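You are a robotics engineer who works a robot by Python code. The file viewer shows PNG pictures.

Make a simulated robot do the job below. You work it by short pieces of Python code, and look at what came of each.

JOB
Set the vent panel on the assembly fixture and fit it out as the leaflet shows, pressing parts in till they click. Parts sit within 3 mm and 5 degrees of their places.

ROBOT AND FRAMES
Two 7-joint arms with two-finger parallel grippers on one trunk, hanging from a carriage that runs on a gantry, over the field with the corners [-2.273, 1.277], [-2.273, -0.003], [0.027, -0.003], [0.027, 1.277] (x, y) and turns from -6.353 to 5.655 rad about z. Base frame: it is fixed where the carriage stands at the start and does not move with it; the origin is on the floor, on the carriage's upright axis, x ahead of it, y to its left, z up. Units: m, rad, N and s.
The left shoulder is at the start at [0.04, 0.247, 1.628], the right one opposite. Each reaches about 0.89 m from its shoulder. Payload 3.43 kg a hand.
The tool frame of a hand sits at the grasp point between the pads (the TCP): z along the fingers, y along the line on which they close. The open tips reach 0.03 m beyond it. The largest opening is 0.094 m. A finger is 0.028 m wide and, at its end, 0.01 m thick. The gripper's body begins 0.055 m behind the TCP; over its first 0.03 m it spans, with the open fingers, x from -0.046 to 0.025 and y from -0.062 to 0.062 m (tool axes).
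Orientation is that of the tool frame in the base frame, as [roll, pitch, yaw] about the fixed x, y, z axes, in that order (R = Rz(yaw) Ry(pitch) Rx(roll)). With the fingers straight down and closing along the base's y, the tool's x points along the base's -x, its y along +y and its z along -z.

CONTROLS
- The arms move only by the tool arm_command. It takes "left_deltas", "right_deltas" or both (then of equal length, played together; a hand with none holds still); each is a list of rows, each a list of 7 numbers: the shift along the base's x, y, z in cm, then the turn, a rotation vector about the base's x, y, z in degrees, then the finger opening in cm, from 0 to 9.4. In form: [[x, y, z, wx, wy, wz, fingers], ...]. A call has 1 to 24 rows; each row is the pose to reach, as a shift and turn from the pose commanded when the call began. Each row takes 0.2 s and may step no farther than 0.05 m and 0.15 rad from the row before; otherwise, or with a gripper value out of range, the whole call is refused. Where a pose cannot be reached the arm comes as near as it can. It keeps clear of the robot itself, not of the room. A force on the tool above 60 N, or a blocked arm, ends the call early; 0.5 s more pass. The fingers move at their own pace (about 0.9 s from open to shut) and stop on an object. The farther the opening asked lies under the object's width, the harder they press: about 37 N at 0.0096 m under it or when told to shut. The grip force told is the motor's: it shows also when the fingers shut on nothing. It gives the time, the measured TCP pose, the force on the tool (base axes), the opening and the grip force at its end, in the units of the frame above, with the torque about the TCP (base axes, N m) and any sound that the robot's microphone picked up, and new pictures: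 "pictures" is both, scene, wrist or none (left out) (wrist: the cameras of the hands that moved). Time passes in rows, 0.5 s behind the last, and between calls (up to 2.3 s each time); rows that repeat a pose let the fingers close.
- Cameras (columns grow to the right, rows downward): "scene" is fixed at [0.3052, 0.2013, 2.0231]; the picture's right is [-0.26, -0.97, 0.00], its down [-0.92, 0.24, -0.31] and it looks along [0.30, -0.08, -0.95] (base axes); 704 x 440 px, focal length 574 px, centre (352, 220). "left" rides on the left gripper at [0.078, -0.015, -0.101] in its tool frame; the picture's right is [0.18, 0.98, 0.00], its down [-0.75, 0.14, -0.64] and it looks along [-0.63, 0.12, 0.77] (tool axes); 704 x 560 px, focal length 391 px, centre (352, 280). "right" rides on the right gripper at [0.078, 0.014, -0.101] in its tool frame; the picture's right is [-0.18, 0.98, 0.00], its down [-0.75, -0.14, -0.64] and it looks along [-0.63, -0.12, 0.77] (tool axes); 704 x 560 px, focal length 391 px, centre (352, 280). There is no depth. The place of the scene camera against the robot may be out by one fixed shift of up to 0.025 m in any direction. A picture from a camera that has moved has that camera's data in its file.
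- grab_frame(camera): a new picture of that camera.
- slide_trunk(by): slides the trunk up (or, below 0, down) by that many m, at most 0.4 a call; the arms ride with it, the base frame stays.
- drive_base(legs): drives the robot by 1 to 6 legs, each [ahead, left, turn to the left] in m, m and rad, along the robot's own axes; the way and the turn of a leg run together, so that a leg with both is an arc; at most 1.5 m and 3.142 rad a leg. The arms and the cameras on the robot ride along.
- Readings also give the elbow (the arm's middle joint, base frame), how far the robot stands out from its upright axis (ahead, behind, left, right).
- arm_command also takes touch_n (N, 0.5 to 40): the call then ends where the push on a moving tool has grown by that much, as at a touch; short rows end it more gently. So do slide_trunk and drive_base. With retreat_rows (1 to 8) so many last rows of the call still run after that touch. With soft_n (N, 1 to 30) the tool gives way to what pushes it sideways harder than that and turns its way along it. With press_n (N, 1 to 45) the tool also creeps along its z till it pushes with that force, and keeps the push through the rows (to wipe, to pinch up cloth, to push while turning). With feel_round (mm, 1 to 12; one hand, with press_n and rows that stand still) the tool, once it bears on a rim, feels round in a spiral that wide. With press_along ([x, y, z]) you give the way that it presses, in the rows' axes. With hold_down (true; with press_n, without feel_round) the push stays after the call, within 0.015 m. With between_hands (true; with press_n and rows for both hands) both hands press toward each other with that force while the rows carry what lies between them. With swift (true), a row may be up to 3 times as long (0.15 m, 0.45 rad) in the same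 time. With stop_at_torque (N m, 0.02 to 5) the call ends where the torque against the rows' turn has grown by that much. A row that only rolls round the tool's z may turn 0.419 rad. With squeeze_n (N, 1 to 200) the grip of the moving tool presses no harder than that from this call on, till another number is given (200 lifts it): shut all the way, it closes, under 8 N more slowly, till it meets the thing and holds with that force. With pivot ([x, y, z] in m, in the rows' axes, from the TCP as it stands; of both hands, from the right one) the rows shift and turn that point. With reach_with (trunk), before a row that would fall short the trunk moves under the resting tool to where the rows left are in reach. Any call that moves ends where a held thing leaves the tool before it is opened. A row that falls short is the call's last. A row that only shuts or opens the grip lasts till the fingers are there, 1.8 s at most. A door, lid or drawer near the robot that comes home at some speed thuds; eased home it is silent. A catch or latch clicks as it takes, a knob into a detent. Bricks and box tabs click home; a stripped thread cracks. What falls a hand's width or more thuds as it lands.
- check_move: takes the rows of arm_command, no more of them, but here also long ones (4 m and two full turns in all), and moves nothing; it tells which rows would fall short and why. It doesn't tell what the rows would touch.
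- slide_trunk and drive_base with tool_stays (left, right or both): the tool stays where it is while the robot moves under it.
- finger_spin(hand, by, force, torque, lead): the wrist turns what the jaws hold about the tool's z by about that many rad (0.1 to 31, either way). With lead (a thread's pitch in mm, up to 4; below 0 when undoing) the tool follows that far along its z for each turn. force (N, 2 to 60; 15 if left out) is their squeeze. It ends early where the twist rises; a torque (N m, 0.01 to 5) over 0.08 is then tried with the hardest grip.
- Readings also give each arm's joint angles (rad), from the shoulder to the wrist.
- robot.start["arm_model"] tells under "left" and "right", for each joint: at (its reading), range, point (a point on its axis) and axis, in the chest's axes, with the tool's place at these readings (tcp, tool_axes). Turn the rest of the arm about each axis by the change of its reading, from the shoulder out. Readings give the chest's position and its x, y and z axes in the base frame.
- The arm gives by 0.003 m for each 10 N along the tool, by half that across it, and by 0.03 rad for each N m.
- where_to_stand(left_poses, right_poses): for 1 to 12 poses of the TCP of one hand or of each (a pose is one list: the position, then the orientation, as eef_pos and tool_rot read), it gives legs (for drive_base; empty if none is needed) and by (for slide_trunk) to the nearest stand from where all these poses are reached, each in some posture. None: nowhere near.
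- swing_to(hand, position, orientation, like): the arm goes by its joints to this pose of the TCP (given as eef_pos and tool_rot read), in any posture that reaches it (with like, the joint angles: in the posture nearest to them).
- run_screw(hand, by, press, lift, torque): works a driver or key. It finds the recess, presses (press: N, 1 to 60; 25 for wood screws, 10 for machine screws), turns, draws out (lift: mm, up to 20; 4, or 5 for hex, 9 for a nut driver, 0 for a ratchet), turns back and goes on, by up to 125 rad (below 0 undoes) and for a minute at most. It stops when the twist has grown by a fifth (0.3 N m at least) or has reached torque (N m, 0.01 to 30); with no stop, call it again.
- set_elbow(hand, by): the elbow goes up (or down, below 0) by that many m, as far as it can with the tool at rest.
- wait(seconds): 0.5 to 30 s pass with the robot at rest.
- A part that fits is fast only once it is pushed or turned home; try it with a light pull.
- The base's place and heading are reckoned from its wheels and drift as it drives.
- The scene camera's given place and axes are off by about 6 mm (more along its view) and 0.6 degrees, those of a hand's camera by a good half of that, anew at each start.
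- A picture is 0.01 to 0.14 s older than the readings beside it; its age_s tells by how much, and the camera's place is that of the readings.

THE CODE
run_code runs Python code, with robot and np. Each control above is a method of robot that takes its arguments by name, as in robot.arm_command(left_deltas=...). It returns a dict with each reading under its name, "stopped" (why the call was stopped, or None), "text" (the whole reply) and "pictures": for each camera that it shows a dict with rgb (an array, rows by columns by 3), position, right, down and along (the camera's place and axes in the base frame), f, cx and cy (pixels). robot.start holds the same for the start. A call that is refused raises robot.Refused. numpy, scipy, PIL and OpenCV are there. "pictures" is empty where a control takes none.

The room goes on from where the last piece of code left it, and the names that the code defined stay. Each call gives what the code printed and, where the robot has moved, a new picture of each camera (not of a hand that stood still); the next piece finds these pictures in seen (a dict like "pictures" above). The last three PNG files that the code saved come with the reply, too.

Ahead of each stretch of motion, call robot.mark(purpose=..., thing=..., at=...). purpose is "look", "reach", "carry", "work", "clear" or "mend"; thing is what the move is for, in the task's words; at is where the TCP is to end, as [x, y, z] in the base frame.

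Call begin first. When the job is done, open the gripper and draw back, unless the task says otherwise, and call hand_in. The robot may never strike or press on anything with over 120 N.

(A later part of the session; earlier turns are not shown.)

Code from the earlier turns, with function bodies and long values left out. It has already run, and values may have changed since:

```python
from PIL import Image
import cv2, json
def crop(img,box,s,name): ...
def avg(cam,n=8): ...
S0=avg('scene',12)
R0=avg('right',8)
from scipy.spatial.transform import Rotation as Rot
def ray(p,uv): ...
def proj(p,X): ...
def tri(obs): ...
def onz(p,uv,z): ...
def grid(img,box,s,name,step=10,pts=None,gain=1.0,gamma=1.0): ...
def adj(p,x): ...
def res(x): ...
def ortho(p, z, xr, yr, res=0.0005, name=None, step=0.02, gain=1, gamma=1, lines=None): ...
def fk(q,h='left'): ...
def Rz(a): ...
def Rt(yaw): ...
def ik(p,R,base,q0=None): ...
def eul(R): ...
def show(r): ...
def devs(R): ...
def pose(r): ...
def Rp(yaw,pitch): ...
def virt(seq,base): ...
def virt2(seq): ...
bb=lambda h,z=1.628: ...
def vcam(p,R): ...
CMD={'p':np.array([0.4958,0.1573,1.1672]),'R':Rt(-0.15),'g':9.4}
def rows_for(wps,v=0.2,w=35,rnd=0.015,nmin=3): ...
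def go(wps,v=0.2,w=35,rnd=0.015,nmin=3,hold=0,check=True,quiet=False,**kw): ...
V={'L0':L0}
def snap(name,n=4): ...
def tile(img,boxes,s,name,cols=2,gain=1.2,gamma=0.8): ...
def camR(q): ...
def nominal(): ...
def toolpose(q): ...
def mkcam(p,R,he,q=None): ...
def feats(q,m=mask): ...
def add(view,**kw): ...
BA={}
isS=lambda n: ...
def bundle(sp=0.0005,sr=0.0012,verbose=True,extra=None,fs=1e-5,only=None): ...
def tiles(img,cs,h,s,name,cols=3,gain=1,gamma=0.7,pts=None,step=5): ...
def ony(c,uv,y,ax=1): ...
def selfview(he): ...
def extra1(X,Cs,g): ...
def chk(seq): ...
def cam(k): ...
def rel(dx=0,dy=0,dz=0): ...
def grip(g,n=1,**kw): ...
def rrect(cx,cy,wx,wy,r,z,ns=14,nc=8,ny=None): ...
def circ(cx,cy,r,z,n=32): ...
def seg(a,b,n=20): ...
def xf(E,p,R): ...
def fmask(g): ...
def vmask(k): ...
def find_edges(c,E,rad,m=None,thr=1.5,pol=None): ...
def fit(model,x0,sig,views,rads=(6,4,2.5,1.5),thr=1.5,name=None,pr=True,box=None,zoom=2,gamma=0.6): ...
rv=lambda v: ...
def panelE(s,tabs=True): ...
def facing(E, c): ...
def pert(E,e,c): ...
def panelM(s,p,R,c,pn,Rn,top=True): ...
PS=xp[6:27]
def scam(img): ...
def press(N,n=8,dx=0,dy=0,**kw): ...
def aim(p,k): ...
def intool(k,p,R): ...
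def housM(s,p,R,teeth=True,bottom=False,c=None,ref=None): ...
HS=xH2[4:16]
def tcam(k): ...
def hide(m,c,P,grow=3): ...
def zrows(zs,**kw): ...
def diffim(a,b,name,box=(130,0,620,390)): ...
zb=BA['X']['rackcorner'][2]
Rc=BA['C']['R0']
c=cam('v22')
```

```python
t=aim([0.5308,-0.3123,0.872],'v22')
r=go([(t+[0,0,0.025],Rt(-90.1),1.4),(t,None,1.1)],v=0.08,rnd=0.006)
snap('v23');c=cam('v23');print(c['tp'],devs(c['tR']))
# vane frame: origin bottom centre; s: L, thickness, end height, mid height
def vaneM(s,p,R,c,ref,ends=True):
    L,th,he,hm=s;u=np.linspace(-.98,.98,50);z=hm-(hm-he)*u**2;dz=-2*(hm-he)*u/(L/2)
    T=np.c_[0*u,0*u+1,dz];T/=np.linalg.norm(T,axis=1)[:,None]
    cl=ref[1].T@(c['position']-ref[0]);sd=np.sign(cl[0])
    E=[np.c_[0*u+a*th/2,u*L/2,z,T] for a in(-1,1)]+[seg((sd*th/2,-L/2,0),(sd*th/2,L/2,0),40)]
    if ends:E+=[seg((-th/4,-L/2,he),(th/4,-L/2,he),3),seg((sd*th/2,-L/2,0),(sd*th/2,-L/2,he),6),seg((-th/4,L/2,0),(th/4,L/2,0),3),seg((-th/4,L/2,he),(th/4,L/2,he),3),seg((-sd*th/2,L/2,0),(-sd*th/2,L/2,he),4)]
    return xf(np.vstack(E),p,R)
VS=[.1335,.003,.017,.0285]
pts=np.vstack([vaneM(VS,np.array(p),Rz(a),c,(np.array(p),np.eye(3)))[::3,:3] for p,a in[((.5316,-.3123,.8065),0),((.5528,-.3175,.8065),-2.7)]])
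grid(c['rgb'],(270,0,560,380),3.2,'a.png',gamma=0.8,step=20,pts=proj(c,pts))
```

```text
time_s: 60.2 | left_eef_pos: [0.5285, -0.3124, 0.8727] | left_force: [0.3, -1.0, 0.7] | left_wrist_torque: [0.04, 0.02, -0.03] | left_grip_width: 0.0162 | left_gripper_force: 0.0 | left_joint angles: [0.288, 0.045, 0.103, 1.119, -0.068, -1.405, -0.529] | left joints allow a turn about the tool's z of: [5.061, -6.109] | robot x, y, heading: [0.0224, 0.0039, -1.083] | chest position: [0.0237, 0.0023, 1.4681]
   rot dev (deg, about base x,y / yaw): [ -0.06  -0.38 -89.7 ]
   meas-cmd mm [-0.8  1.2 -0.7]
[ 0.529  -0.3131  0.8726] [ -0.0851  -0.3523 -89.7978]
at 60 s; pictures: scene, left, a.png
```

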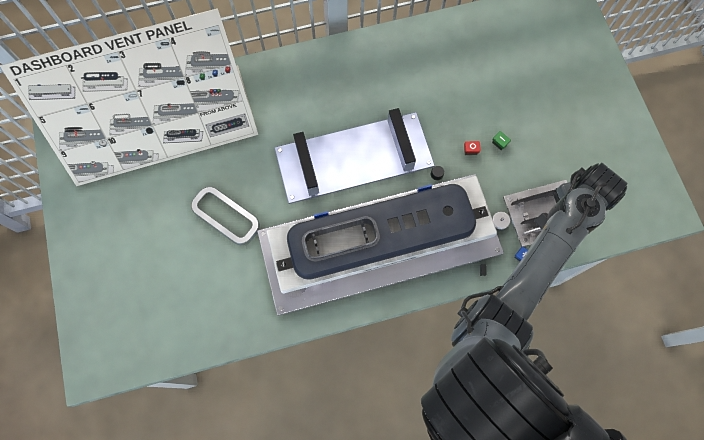

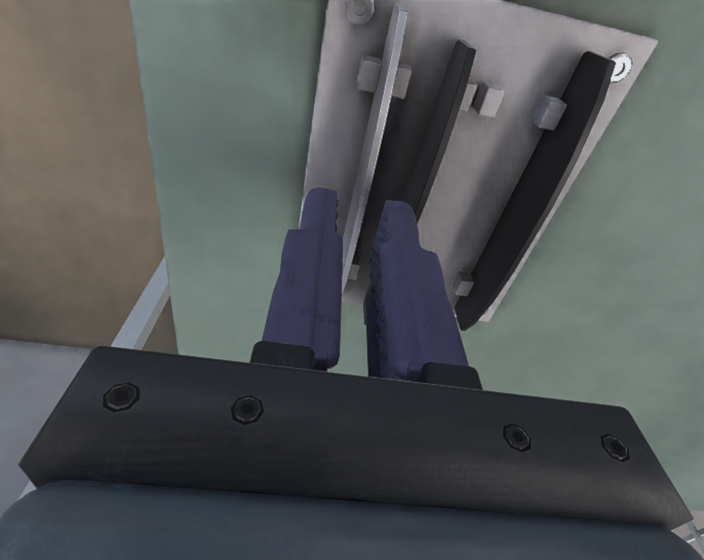

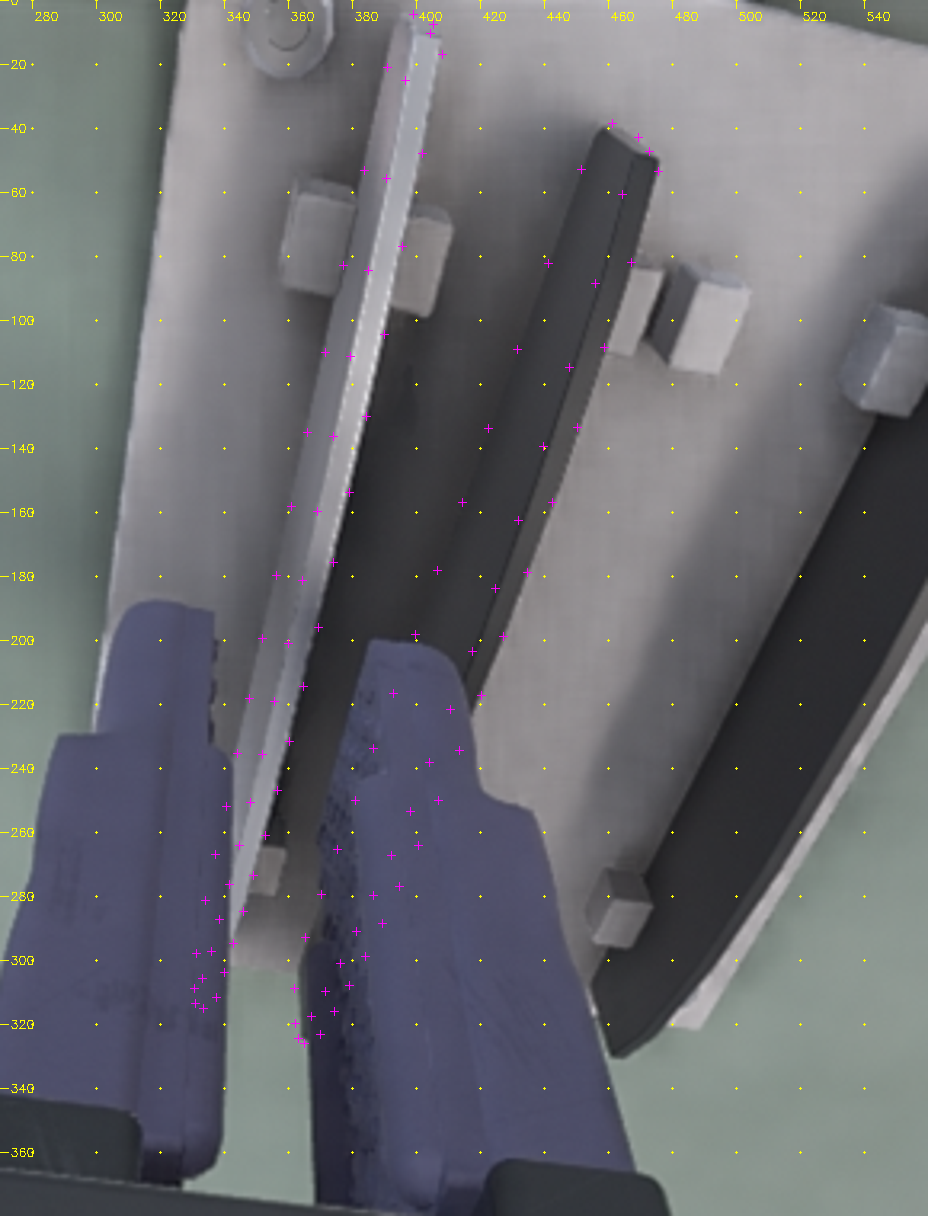

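```python
ks=['v22','v23'];views={k:(cam(k),vmask(k)) for k in ks};ref=(np.array([.603,-.3123,.8065]),np.eye(3))
xF=fit(lambda x,k,c:pert(vaneM(x[6:10],x[:3],rv(x[3:6]),c,ref),x[10+6*ks.index(k):16+6*ks.index(k)],c),[*ref[0],0,0,0]+VS+[0]*12,[.002,.002,.001,.002,.02,.01,.002,.0005,.002,.002]+([.0005]*3+[.0012]*3)*2,views,rads=(4,3,2,1.5),name='a.png')
_rows_for=rows_for
def rows_for(wps,v=0.2,w=35,rnd=0.015,nmin=3):
    rows,end=_rows_for(wps,v,w,rnd,nmin)
    G=[CMD['g']]+[g for _,_,g in wps if g is not None]
    # give the fingers whole steps, at the start of the stretch that asks for them
    out=[];j=0
    for g in rows[:,6]:
        while j<len(G)-1 and abs(g-G[j])>1e-6 and not(j>0 and min(G[j-1],G[j])<g<max(G[j-1],G[j])): j+=1
        out.append(G[j])
    out[-1]=G[-1];rows[:,6]=out
    return rows,end
t=aim([0.5310,-0.3125,0.8562],'v23')
r=go([(t,Rt(-90.2),1.25)],v=0.03,touch_n=4)
snap('v24');c=cam('v24');print(c['tp'],devs(c['tR']))
```

```text
v22 n 80 med|r| 0.12;  v23 n 127 med|r| 0.19;
 x [ 602.6 -312.2  806.3   -0.2   22.1   -2.4  133.1    2.5   19.1   27.9    0.1    0.1    0.     0.1   -0.     0.2   -0.1   -0.1   -0.1   -0.     0.1   -0.3] 
 sd [0.58 0.77 0.89 1.92 9.88 2.05 1.27 0.07 0.44 0.5  0.41 0.4  0.48 1.11 1.11 1.12 0.41 0.39 0.47 1.13 1.15 1.12]
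time_s: 61.7 | left_eef_pos: [0.5321, -0.3136, 0.8568] | left_force: [0.0, -0.5, -0.6] | left_wrist_torque: [0.01, 0.02, 0.02] | left_grip_width: 0.0112 | left_gripper_force: 0.0 | left_joint angles: [0.312, 0.052, 0.101, 1.037, -0.072, -1.351, -0.534] | left joints allow a turn about the tool's z of: [4.887, -6.109] | robot x, y, heading: [0.0224, 0.0039, -1.083] | chest position: [0.0237, 0.0022, 1.4681]
   rot dev (deg, about base x,y / yaw): [  0.11  -0.21 -90.28]
   meas-cmd mm [ 0.8 -0.7 -0.2]
[ 0.5323 -0.314   0.8566] [  0.0701  -0.239  -90.3202]
at 62 s; pictures: scene, left, a.png
```

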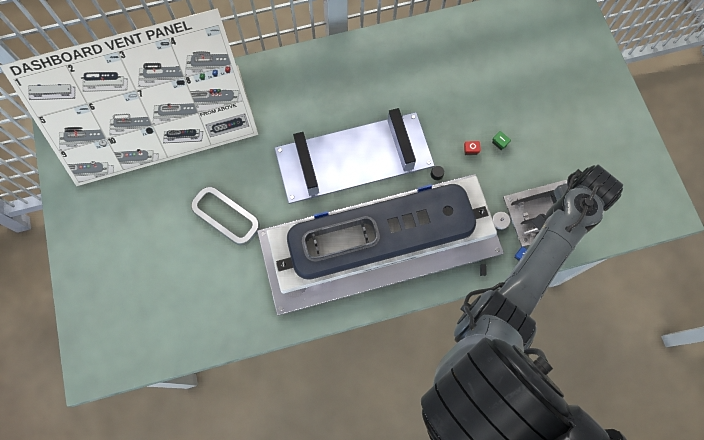

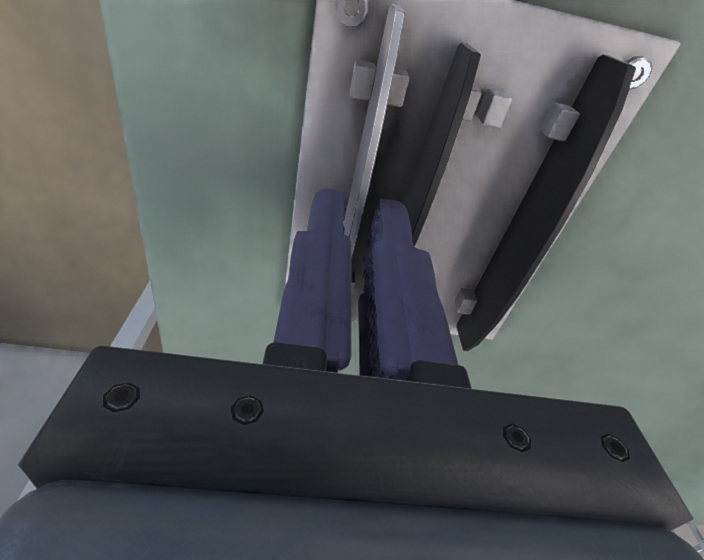

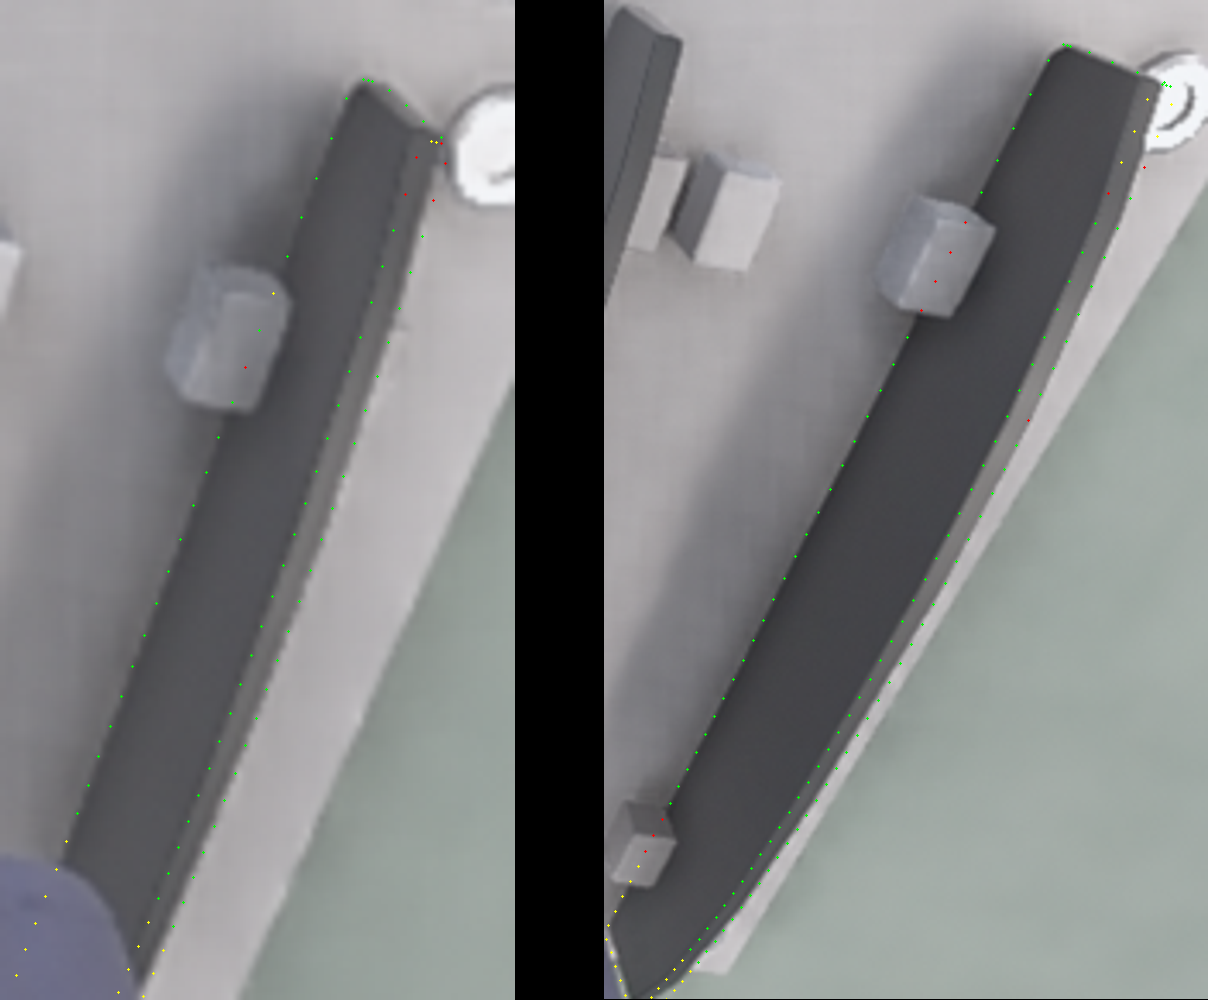

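```python
grip(0)
snap('v25')
robot.mark(purpose='carry',thing='silver vane',at=[0.598,0.141,0.957])
r=go([(rel(0,0,40),None,None),((0.545,-0.295,0.985),None,None),((0.57,-0.15,1.0),None,None),((0.598,0.135,1.003),Rt(-90.1),None),((0.5985,0.141,0.984),None,None)],v=0.17,rnd=0.008)
snap('v26');c=cam('v26');print(c['tp'],devs(c['tR']))
diffim('v25','v26','a.png',(250,0,550,380))
```

```text
time_s: 62.4 | left_eef_pos: [0.5317, -0.3131, 0.8569] | left_force: [-0.3, 0.0, 0.7] | left_mean force: [-0.3, 0.22, 0.38] | left_wrist_torque: [-0.02, 0.05, 0.07] | left_grip_width: 0.0018 | left_gripper_force: 36.7 | left_joint angles: [0.312, 0.052, 0.101, 1.038, -0.072, -1.353, -0.534] | left joints allow a turn about the tool's z of: [4.887, -6.109] | robot x, y, heading: [0.0223, 0.0039, -1.083] | chest position: [0.0236, 0.0023, 1.4681]
   rot dev (deg, about base x,y / yaw): [  0.11  -0.21 -90.28]
time_s: 66.9 | left_eef_pos: [0.5967, 0.1428, 0.9822] | left_force: [-0.6, -0.6, -1.1] | left_wrist_torque: [0.05, 0.0, 0.0] | left_grip_width: 0.0018 | left_gripper_force: 36.4 | left_joint angles: [0.005, -0.147, 1.335, 1.922, -0.185, -1.78, -1.649] | left joints allow a turn about the tool's z of: [1.92, -1.222] | robot x, y, heading: [0.0224, 0.0039, -1.083] | chest position: [0.0237, 0.0023, 1.468]
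   rot dev (deg, about base x,y / yaw): [ -0.06  -0.21 -90.33]
   meas-cmd mm [-1.8  1.8 -1.8]
[0.597  0.143  0.9821] [  0.001   -0.2631 -90.3403]
at 67 s; pictures: scene, left, a.png
```

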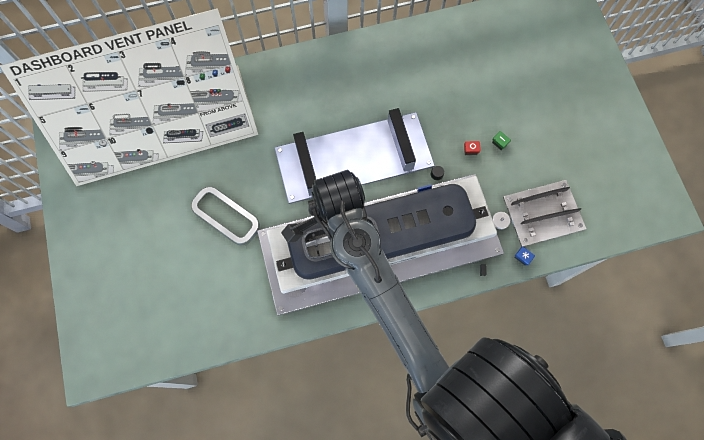

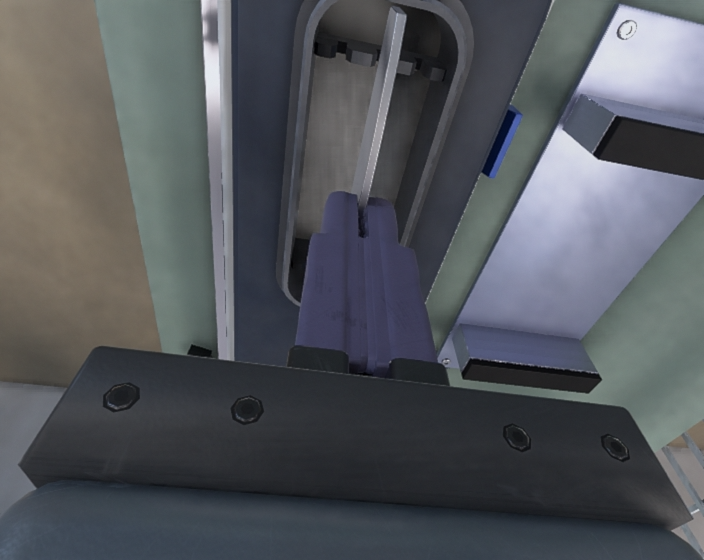

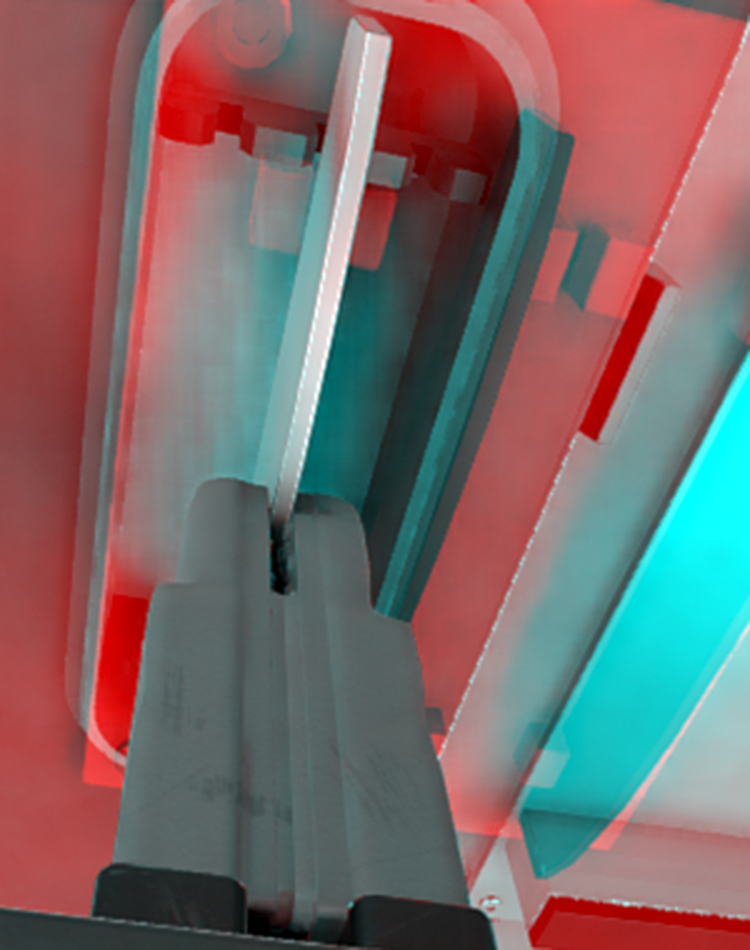

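```python
def vaneM(s,p,R,c,ref,ends=True):
    L,th,he,hm=s[:4];b=0.0027;a=hm-he-b;u=np.linspace(-.98,.98,60);z=hm-a*u**2-b*u**8;dz=-(2*a*u+8*b*u**7)/(L/2)
    T=np.c_[0*u,0*u+1,dz];T/=np.linalg.norm(T,axis=1)[:,None]
    cl=ref[1].T@(c['position']-ref[0]);sd=np.sign(cl[0])
    E=[np.c_[0*u+k*th/2,u*L/2,z,T] for k in(-1,1)]+[seg((sd*th/2,-L/2,0),(sd*th/2,L/2,0),50)]
    if ends:E+=[seg((-th/4,-L/2,he),(th/4,-L/2,he),3),seg((sd*th/2,-L/2,0),(sd*th/2,-L/2,he),6),seg((-th/4,L/2,0),(th/4,L/2,0),3),seg((-th/4,L/2,he),(th/4,L/2,he),4),seg((-sd*th/2,L/2,0),(-sd*th/2,L/2,he),4)]
    return xf(np.vstack(E),p,R)
VS=[.133,.0025,.017,.028]
HP=np.array([.5984,.1428,.9268])
def vane_vs_housing(k,slot,z0=-0.0503,xm=None):
    c=cam(k);B=c['tR']@Rt(-90).T;ref=(np.array([0,0.001,z0]),np.eye(3))
    xv=fit(lambda x,k_,c_:vaneM(VS,x[:3],rv(x[3:6]),c_,ref),[*ref[0],0,0,0],[.0005,.002,.0007,.003,.004,.004],{k:(tcam(k),vmask(k))},rads=(4,2.5,1.5),name='a.png')
    m=hide(vmask(k),tcam(k),vaneM(VS,xv[:3],rv(xv[3:]),tcam(k),ref)[:,:3],2)
    for xx in (xm or []): m=hide(m,c,vaneM(VS,HP+[xx,0,-.02],np.eye(3),c,ref)[:,:3],3)
    rh=(HP,np.eye(3))
    def mod(x,k_,c_):
        return np.vstack([housM(HS,x[:3],rv(x[3:6]),True,False,c_,rh),xf(rrect(PS[6],PS[7],PS[3],PS[4],PS[5],PS[20]-0.0105+x[6],12,8,70),x[:3]+[x[7],0,0],rv(x[3:6]))])
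    xh=fit(mod,[*HP,0,0,-.002,0,0],[.002]*3+[.002,.002,.005,.0007,.0005],{k:(c,m)},rads=(5,3,2,1.5),name='b.png')
    pv=c['tp']+B@xv[:3];Rh=rv(xh[3:6]);d=Rh.T@(pv-xh[:3])-[slot,0,0];a=Rot.from_matrix(Rh.T@B@rv(xv[3:])).as_rotvec(degrees=True)
    print('vane bottom centre minus slot (rim level) mm',(d*1000).round(2),'rot deg',a.round(2));return d,a,xv,xh
d,a,xv,xh=vane_vs_housing('v26',0)
c=cam('v20');print('slot floor',[((ony(c,uv,.1428-.05+.0022,1)-HP)*1000).round(1) for uv in[(335,290.5),(365.5,295)]])
```

```text
v26 n 78 med|r| 0.7;
 x [ -0.    1.5 -49.9   1.3   5.3   2.5] 
 sd [0.16 0.09 0.69 2.85 3.65 2.43]
  v26 n 229 med|r| 0.14;
 x [598.2 142.7 926.1   1.7   0.1  -1.3   0.   -0.1] 
 sd [0.03 0.04 0.16 1.64 1.86 0.62 0.2  0.06]
vane bottom centre minus slot (rim level) mm [-1.08  1.77  6.08] rot deg [-0.02  0.04 -0.12]
slot floor [array([  0.2, -47.8, -22. ]), array([ 15.3, -47.8, -21.9])]
at 67 s; pictures: a.png, b.png
```

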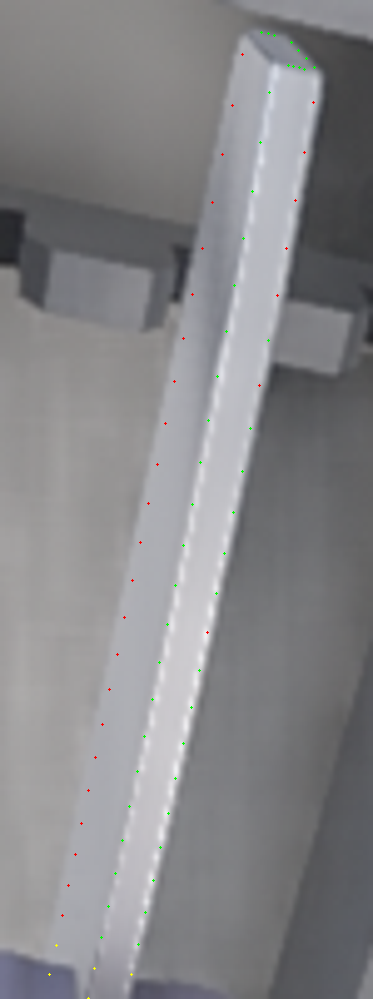

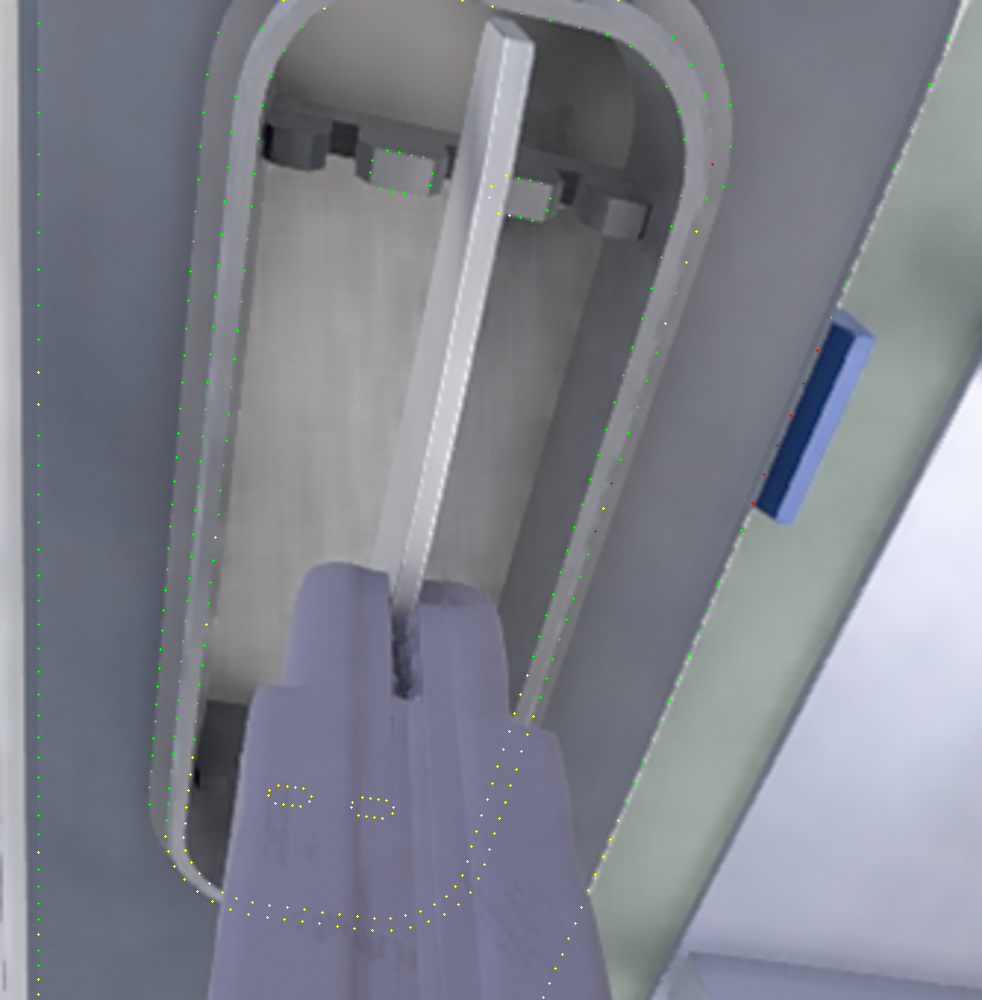

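```python
VS[1]=0.003
r=go([(rel(1.0,-1.5,-3),Rt(-90.0),None),(rel(1.0,-1.5,-29.5),None,None)],v=0.015,rnd=0,touch_n=6)
snap('v27');print(cam('v27')['tp'],devs(cam('v27')['tR']))
d,a,xv,xh=vane_vs_housing('v27',0)
```

```text
time_s: 69.8 | left_eef_pos: [0.5978, 0.1398, 0.9573] | left_force: [-1.8, 0.3, 2.5] | left_wrist_torque: [0.05, 0.1, -0.05] | left_grip_width: 0.0018 | left_gripper_force: 36.8 | left_joint angles: [-0.01, -0.141, 1.314, 1.852, -0.183, -1.714, -1.62] | left joints allow a turn about the tool's z of: [2.094, -5.585] | robot x, y, heading: [0.0224, 0.0039, -1.083] | chest position: [0.0235, 0.0024, 1.468] | stopped in row 12 (left hand): the force on the tool changed by as much as was asked; the commanded pose now lies on the row's line, as far along as the tool got
   rot dev (deg, about base x,y / yaw): [ -0.06  -0.03 -89.87]
   STOPPED: stopped in row 12 (left hand): the force on the tool changed by as much as was asked; the commanded pose now lies on the row's line, as far along as the tool got
[0.5986 0.1401 0.9575] [ -0.0231  -0.031  -89.8701]
  v27 n 79 med|r| 0.52;
 x [ -0.1   1.3 -50.2   0.7   9.5  -0.2] 
 sd [0.15 0.09 0.67 2.86 3.02 2.18]
  v27 n 205 med|r| 0.16;
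 x [598.1 142.8 926.9   1.3   0.3  -0.4  -0.   -0. ] 
 sd [0.03 0.04 0.13 1.56 1.82 0.63 0.16 0.07]
vane bottom centre minus slot (rim level) mm [  0.38  -1.46 -19.51] rot deg [-0.06  0.5   0.14]
at 70 s; pictures: scene, left, a.png, b.png
```

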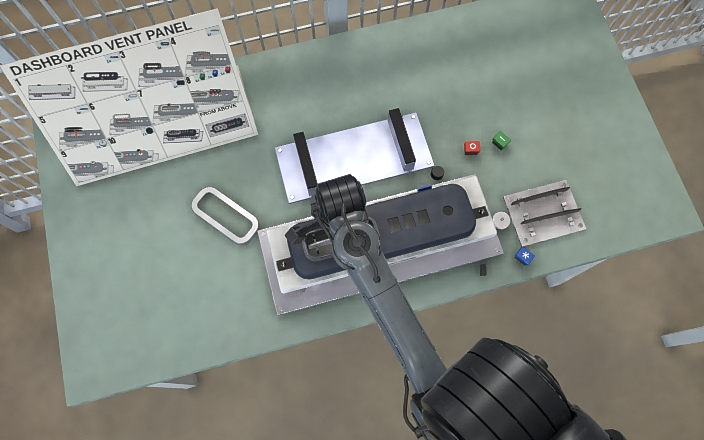

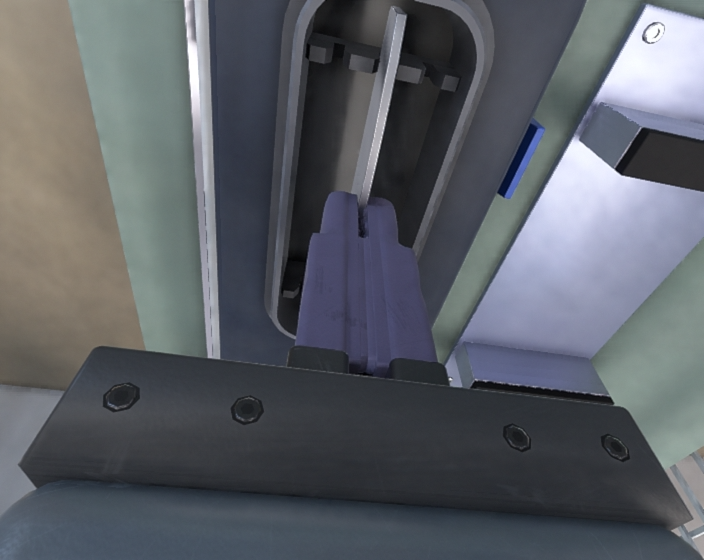

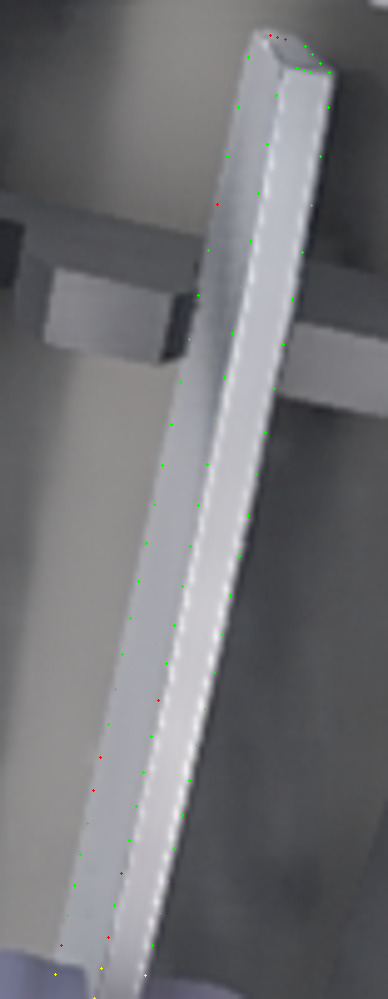

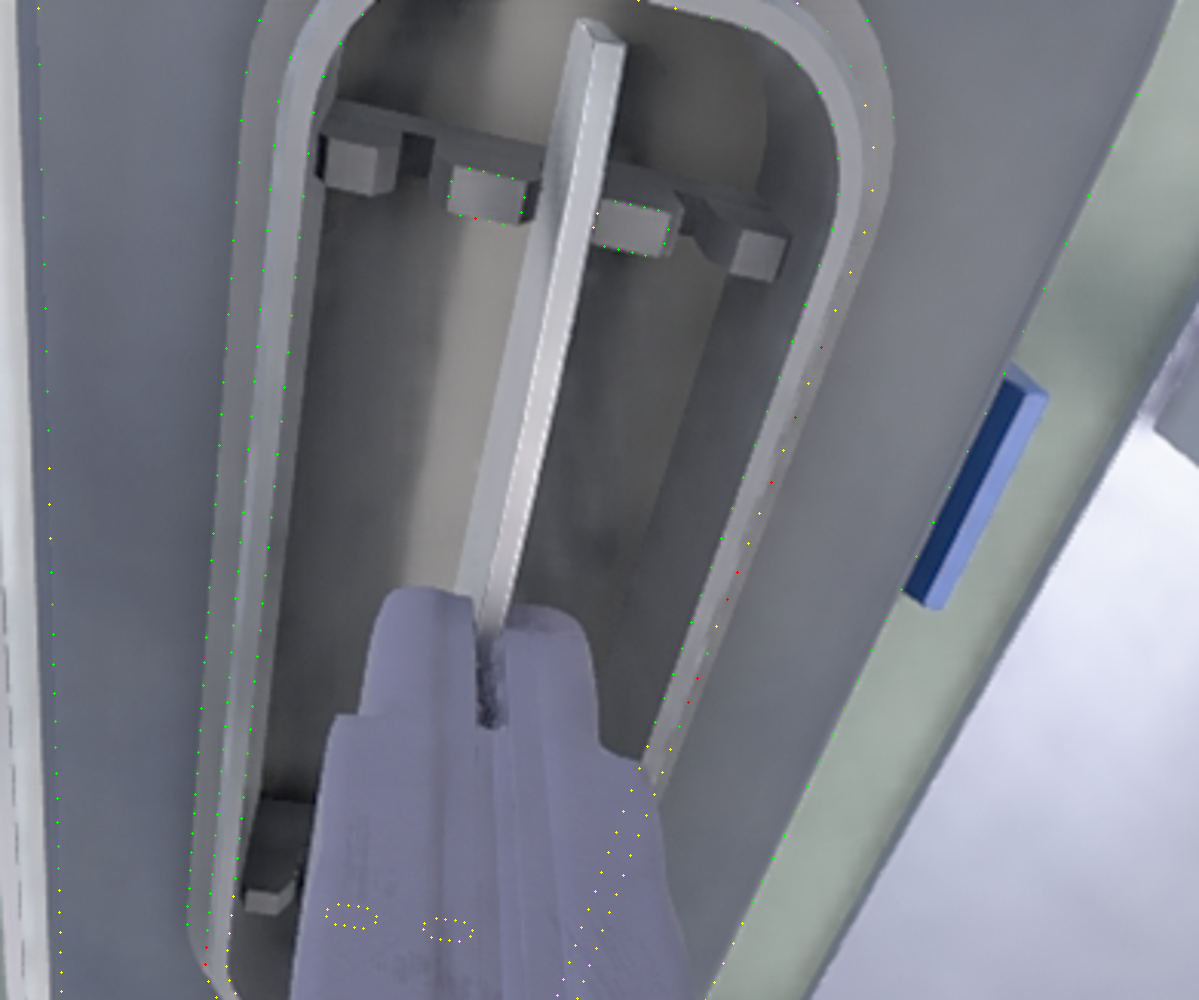

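```python
CMD['p']=np.array([0.5995,0.1395,0.9575])
def go(wps,v=0.2,w=35,rnd=0.015,nmin=3,hold=0,check=True,**kw):
    rows,end=rows_for(wps,v,w,rnd,nmin);p0=CMD['p'].copy();A=np.vstack([np.zeros(7),rows])
    rows=rows.tolist();rows+= [rows[-1]]*min(hold,24-len(rows))
    if check:
        t=robot.check_move(left_deltas=rows)['text']
        if 'every row' not in t: raise RuntimeError(t)
    r=show(robot.arm_command(left_deltas=rows,**kw))
    CMD['p'],CMD['R'],CMD['g']=end
    if r['stopped']:
        u=np.linspace(0,len(A)-1,2000);Pp=p0+np.stack([np.interp(u,np.arange(len(A)),A[:,j]) for j in range(3)],1)/100
        CMD['p']=Pp[np.linalg.norm(Pp-pose(r)[0],axis=1).argmin()]
    print('   cmd',CMD['p'],'meas-cmd mm',((pose(r)[0]-CMD['p'])*1000).round(1))
    return r
def mrows(rs,**kw):
    r=robot.arm_command(left_deltas=[[x/10,y/10,z/10,0,0,0,CMD['g']] for x,y,z in rs],**kw);show(r)
    CMD['p']=CMD['p']+np.array(rs[-1])/1000
    if r['stopped']:CMD['p'][2]=pose(r)[0][2]
    print('   cmd',CMD['p']);return r
robot.mark(purpose='work',thing='silver vane',at=[0.598,0.141,0.955])
r=mrows([(-0.3,1.2,0),(-0.3,1.3,-2),(0,1.4,-4),(0,1.5,-6),(0,1.5,-7)])
snap('v28');d,a,xv,xh=vane_vs_housing('v28',0)
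```

```text
time_s: 71.1 | left_eef_pos: [0.598, 0.1405, 0.9567] | left_force: [-11.3, -2.4, 21.5] | left_wrist_torque: [0.02, 0.47, 0.01] | left_grip_width: 0.0018 | left_gripper_force: 36.6 | left_joint angles: [-0.009, -0.134, 1.314, 1.845, -0.183, -1.721, -1.62] | left joints allow a turn about the tool's z of: [2.094, -5.585] | robot x, y, heading: [0.0223, 0.0039, -1.083] | chest position: [0.0234, 0.0023, 1.4683]
   rot dev (deg, about base x,y / yaw): [ -0.06   0.61 -89.99]
   cmd [0.5995 0.141  0.9505]
  v28 n 79 med|r| 0.63;
 x [ -0.1   1.3 -50.2   0.6   9.2   0.5] 
 sd [0.16 0.1  0.68 2.87 3.32 2.18]
  v28 n 206 med|r| 0.16;
 x [598.  142.7 926.    1.5   0.6  -1.7   0.   -0.1] 
 sd [0.03 0.04 0.13 1.58 1.82 0.64 0.16 0.07]
vane bottom centre minus slot (rim level) mm [  0.42  -1.4  -19.63] rot deg [-0.05  1.01  0.14]
at 71 s; pictures: scene, a.png, b.png
```

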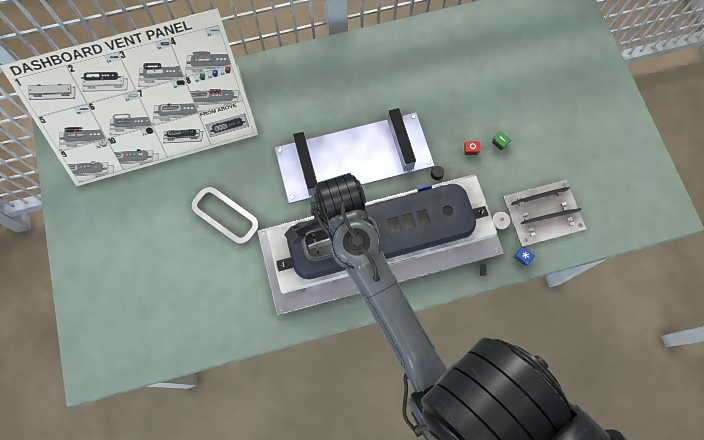

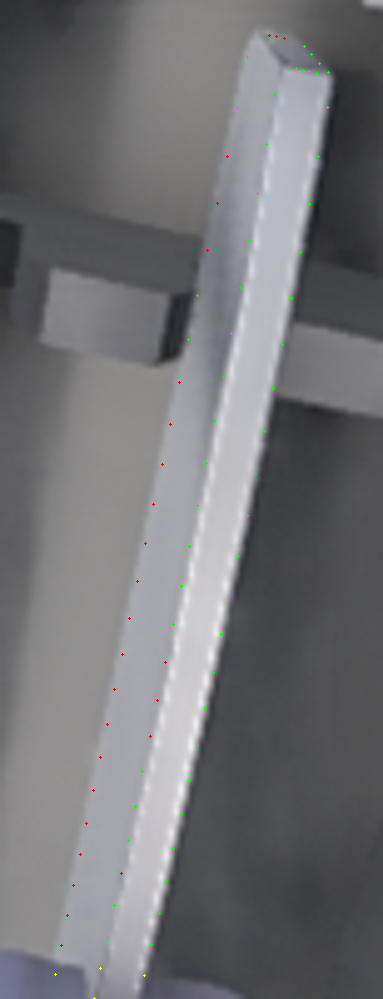

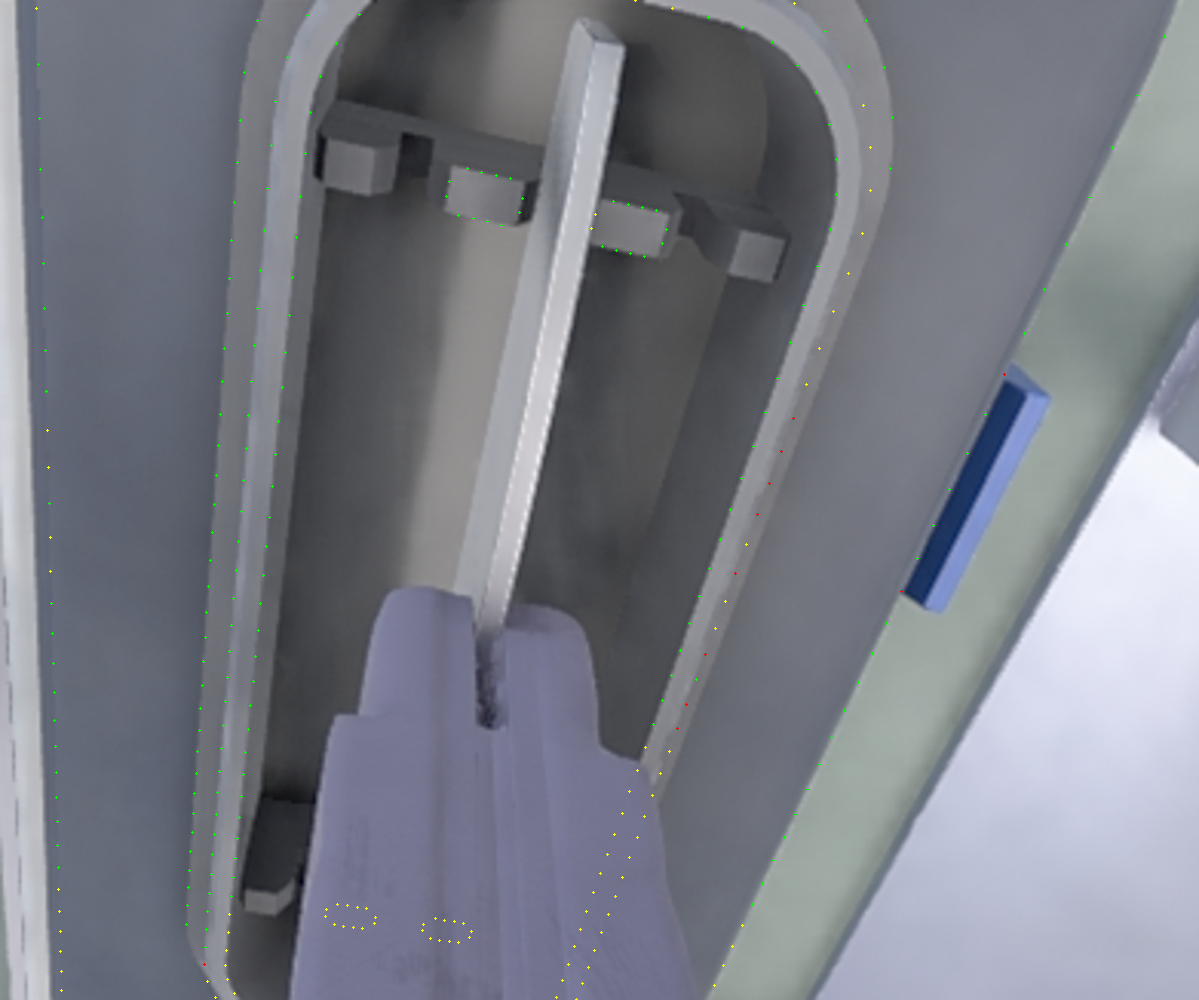

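```python
def vplane(c,p,R,y,xr,zr,res=0.00005,gamma=0.5,gain=1.0,step=0.002):
    xs=np.arange(xr[0],xr[1],res)+res/2;zs=np.arange(zr[1],zr[0],-res)-res/2
    Z,Xx=np.meshgrid(zs,xs,indexing='ij');Pw=np.stack([Xx,np.full_like(Xx,y),Z],-1)@R.T+p
    uv=proj(c,Pw).astype(np.float32)-0.5;a=255*(np.clip(np.asarray(c['rgb'],np.float32)*gain,0,255)/255)**gamma
    im=np.clip(cv2.remap(a,uv[...,0],uv[...,1],cv2.INTER_CUBIC),0,255).astype(np.uint8).copy()
    for z in np.arange(np.ceil(zr[0]/step)*step,zr[1],step):
        r=int(round((zr[1]-z)/res));cv2.putText(im,'%.0f'%(z*1000),(2,r+4),0,0.4,(255,255,0),1)
        for x in np.arange(np.ceil(xr[0]/0.005)*0.005,xr[1],0.005):cv2.circle(im,(int(round((x-xr[0])/res)),r),1,(255,255,0),-1)
    for x in np.arange(np.ceil(xr[0]/0.005)*0.005,xr[1],0.005):cv2.putText(im,'%.0f'%(x*1000),(int((x-xr[0])/res)-8,12),0,0.4,(255,255,0),1)
    return im
c=tcam('v16');ref=(np.array([0,0,-.025]),np.eye(3))
x16=fit(lambda x,k,c:housM(HS,x[:3],rv(x[3:6]),True,True,c,ref),[0,0.0004,-.025,0,0,0],[.002]*3+[.02]*3,{'v16':(c,vmask('v16'))},rads=(4,2,1.5))
Image.fromarray(np.vstack([vplane(c,x16[:3],rv(x16[3:]),-.0478,(-.027,.027),(-.036,-.004),gain=2),vplane(c,x16[:3],rv(x16[3:]),.0521,(-.027,.027),(-.036,-.004),gain=2)])).save('a.png')
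```

```text
v16 n 261 med|r| 0.24;
 x [  0.3   0.3 -25.3   2.2   9.3  -2.6] 
 sd [0.03 0.03 0.11 1.54 2.23 0.67]
at 71 s; pictures: a.png
```

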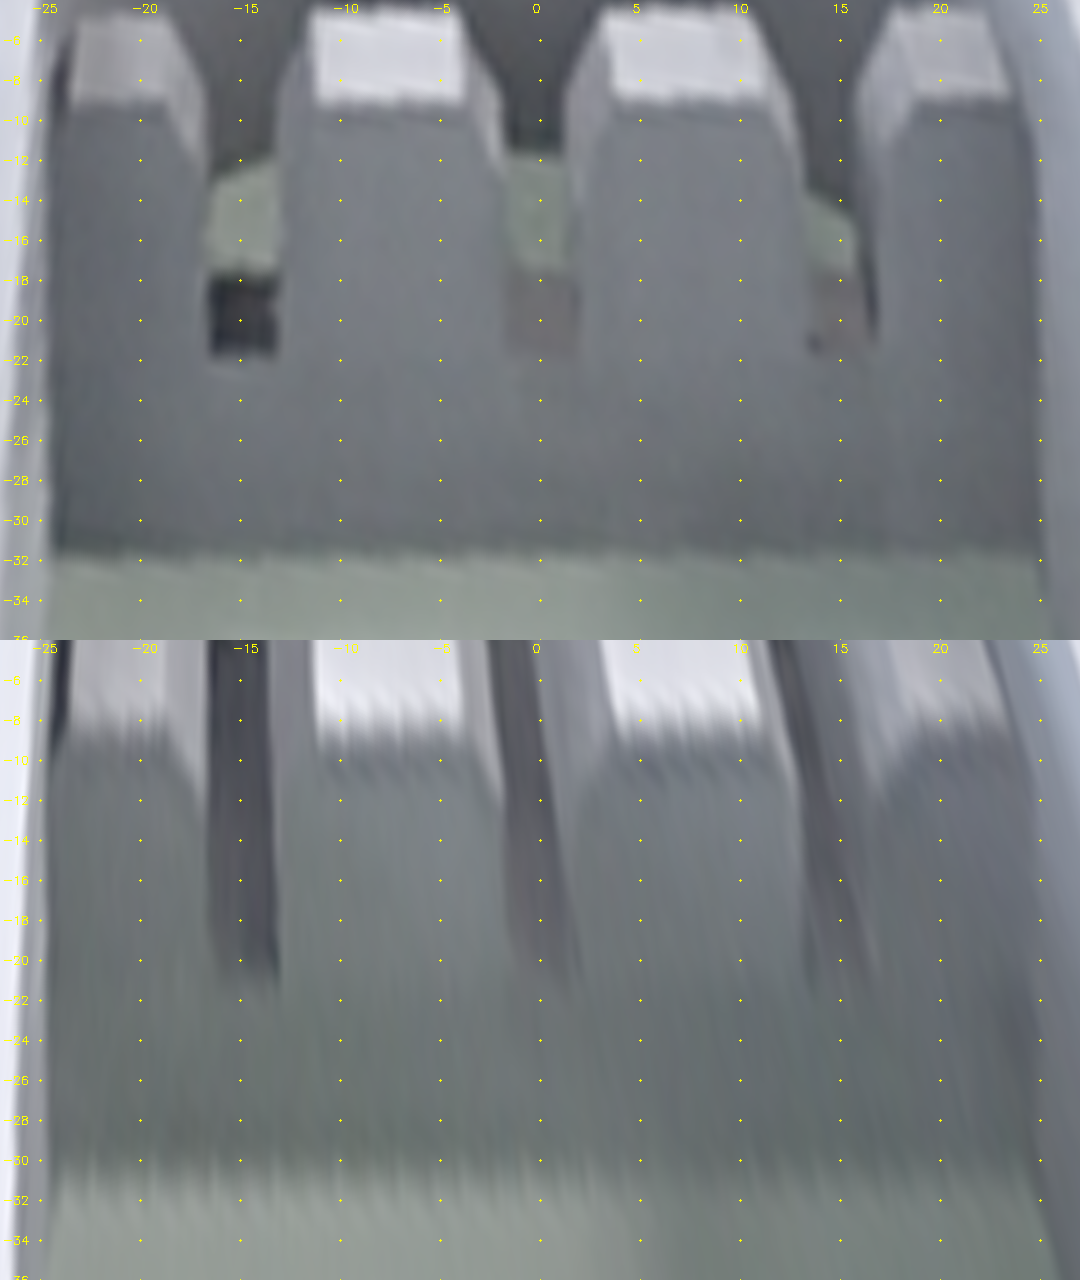

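```python
X=BA['X']
def rackM(x):
    # x0,y0,z,yaw,W,L
    return xf(rrect(0,0,x[4],x[5],0.001,0,30,0,40),x[:3],rv([0,0,x[3]]))
ks=['v22','v23','v24','v25'];views={k:(cam(k),vmask(k)) for k in ks};ref=(np.array([.603,-.3123,.8065]),np.eye(3))
def mod(x,k,c):
    E=np.vstack([rackM(x[:6]),vaneM(x[10:14],np.array([x[6],x[7],x[2]]),rv([0,x[8],x[9]]),c,ref)])
    i=14+6*ks.index(k);return pert(E,x[i:i+6],c)
xR=fit(mod,[.5668,-.3125,.806,0,.119,.150,.6026,-.3122,.02,-.002]+VS+[0]*24,[.002,.003,.003,.01,.003,.004,.002,.002,.03,.01,.002,.0003,.002,.002]+([.0004]*3+[.001]*3)*4,views,rads=(6,4,3,2,1.5),name='a.png')
print([(k,round((cam(k)['tp'][2]-xR[2]-xR[16+6*i])*1000,2)) for i,k in enumerate(ks)])
```

```text
v22 n 198 med|r| 0.16;  v23 n 237 med|r| 0.13;  v24 n 241 med|r| 0.23;  v25 n 258 med|r| 0.17;
 x [ 567.5 -312.4  803.8   -4.   119.6  149.5  603.8 -312.7   13.5   -4.5  133.6    2.5   17.5   28.6   -0.3    0.1    0.2   -0.4    0.     0.8   -0.2    0.
    0.2   -0.7    0.1    1.     0.5   -0.3   -0.4    1.2   -0.2   -2.5    0.     0.2   -0.    -0.     0.4    0.6] 
 sd [0.32 0.44 0.83 0.79 0.56 0.69 0.46 0.47 6.78 0.88 0.69 0.04 0.24 0.34 0.26 0.28 0.35 0.86 0.87 0.81 0.24 0.24 0.23 0.83 0.84 0.75 0.23 0.24 0.24 0.83 0.86
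 0.76 0.23 0.24 0.24 0.82 0.86 0.74]
[('v22', np.float64(139.59)), ('v23', np.float64(68.55)), ('v24', np.float64(53.12)), ('v25', np.float64(52.84))]
at 71 s; pictures: a.png
```

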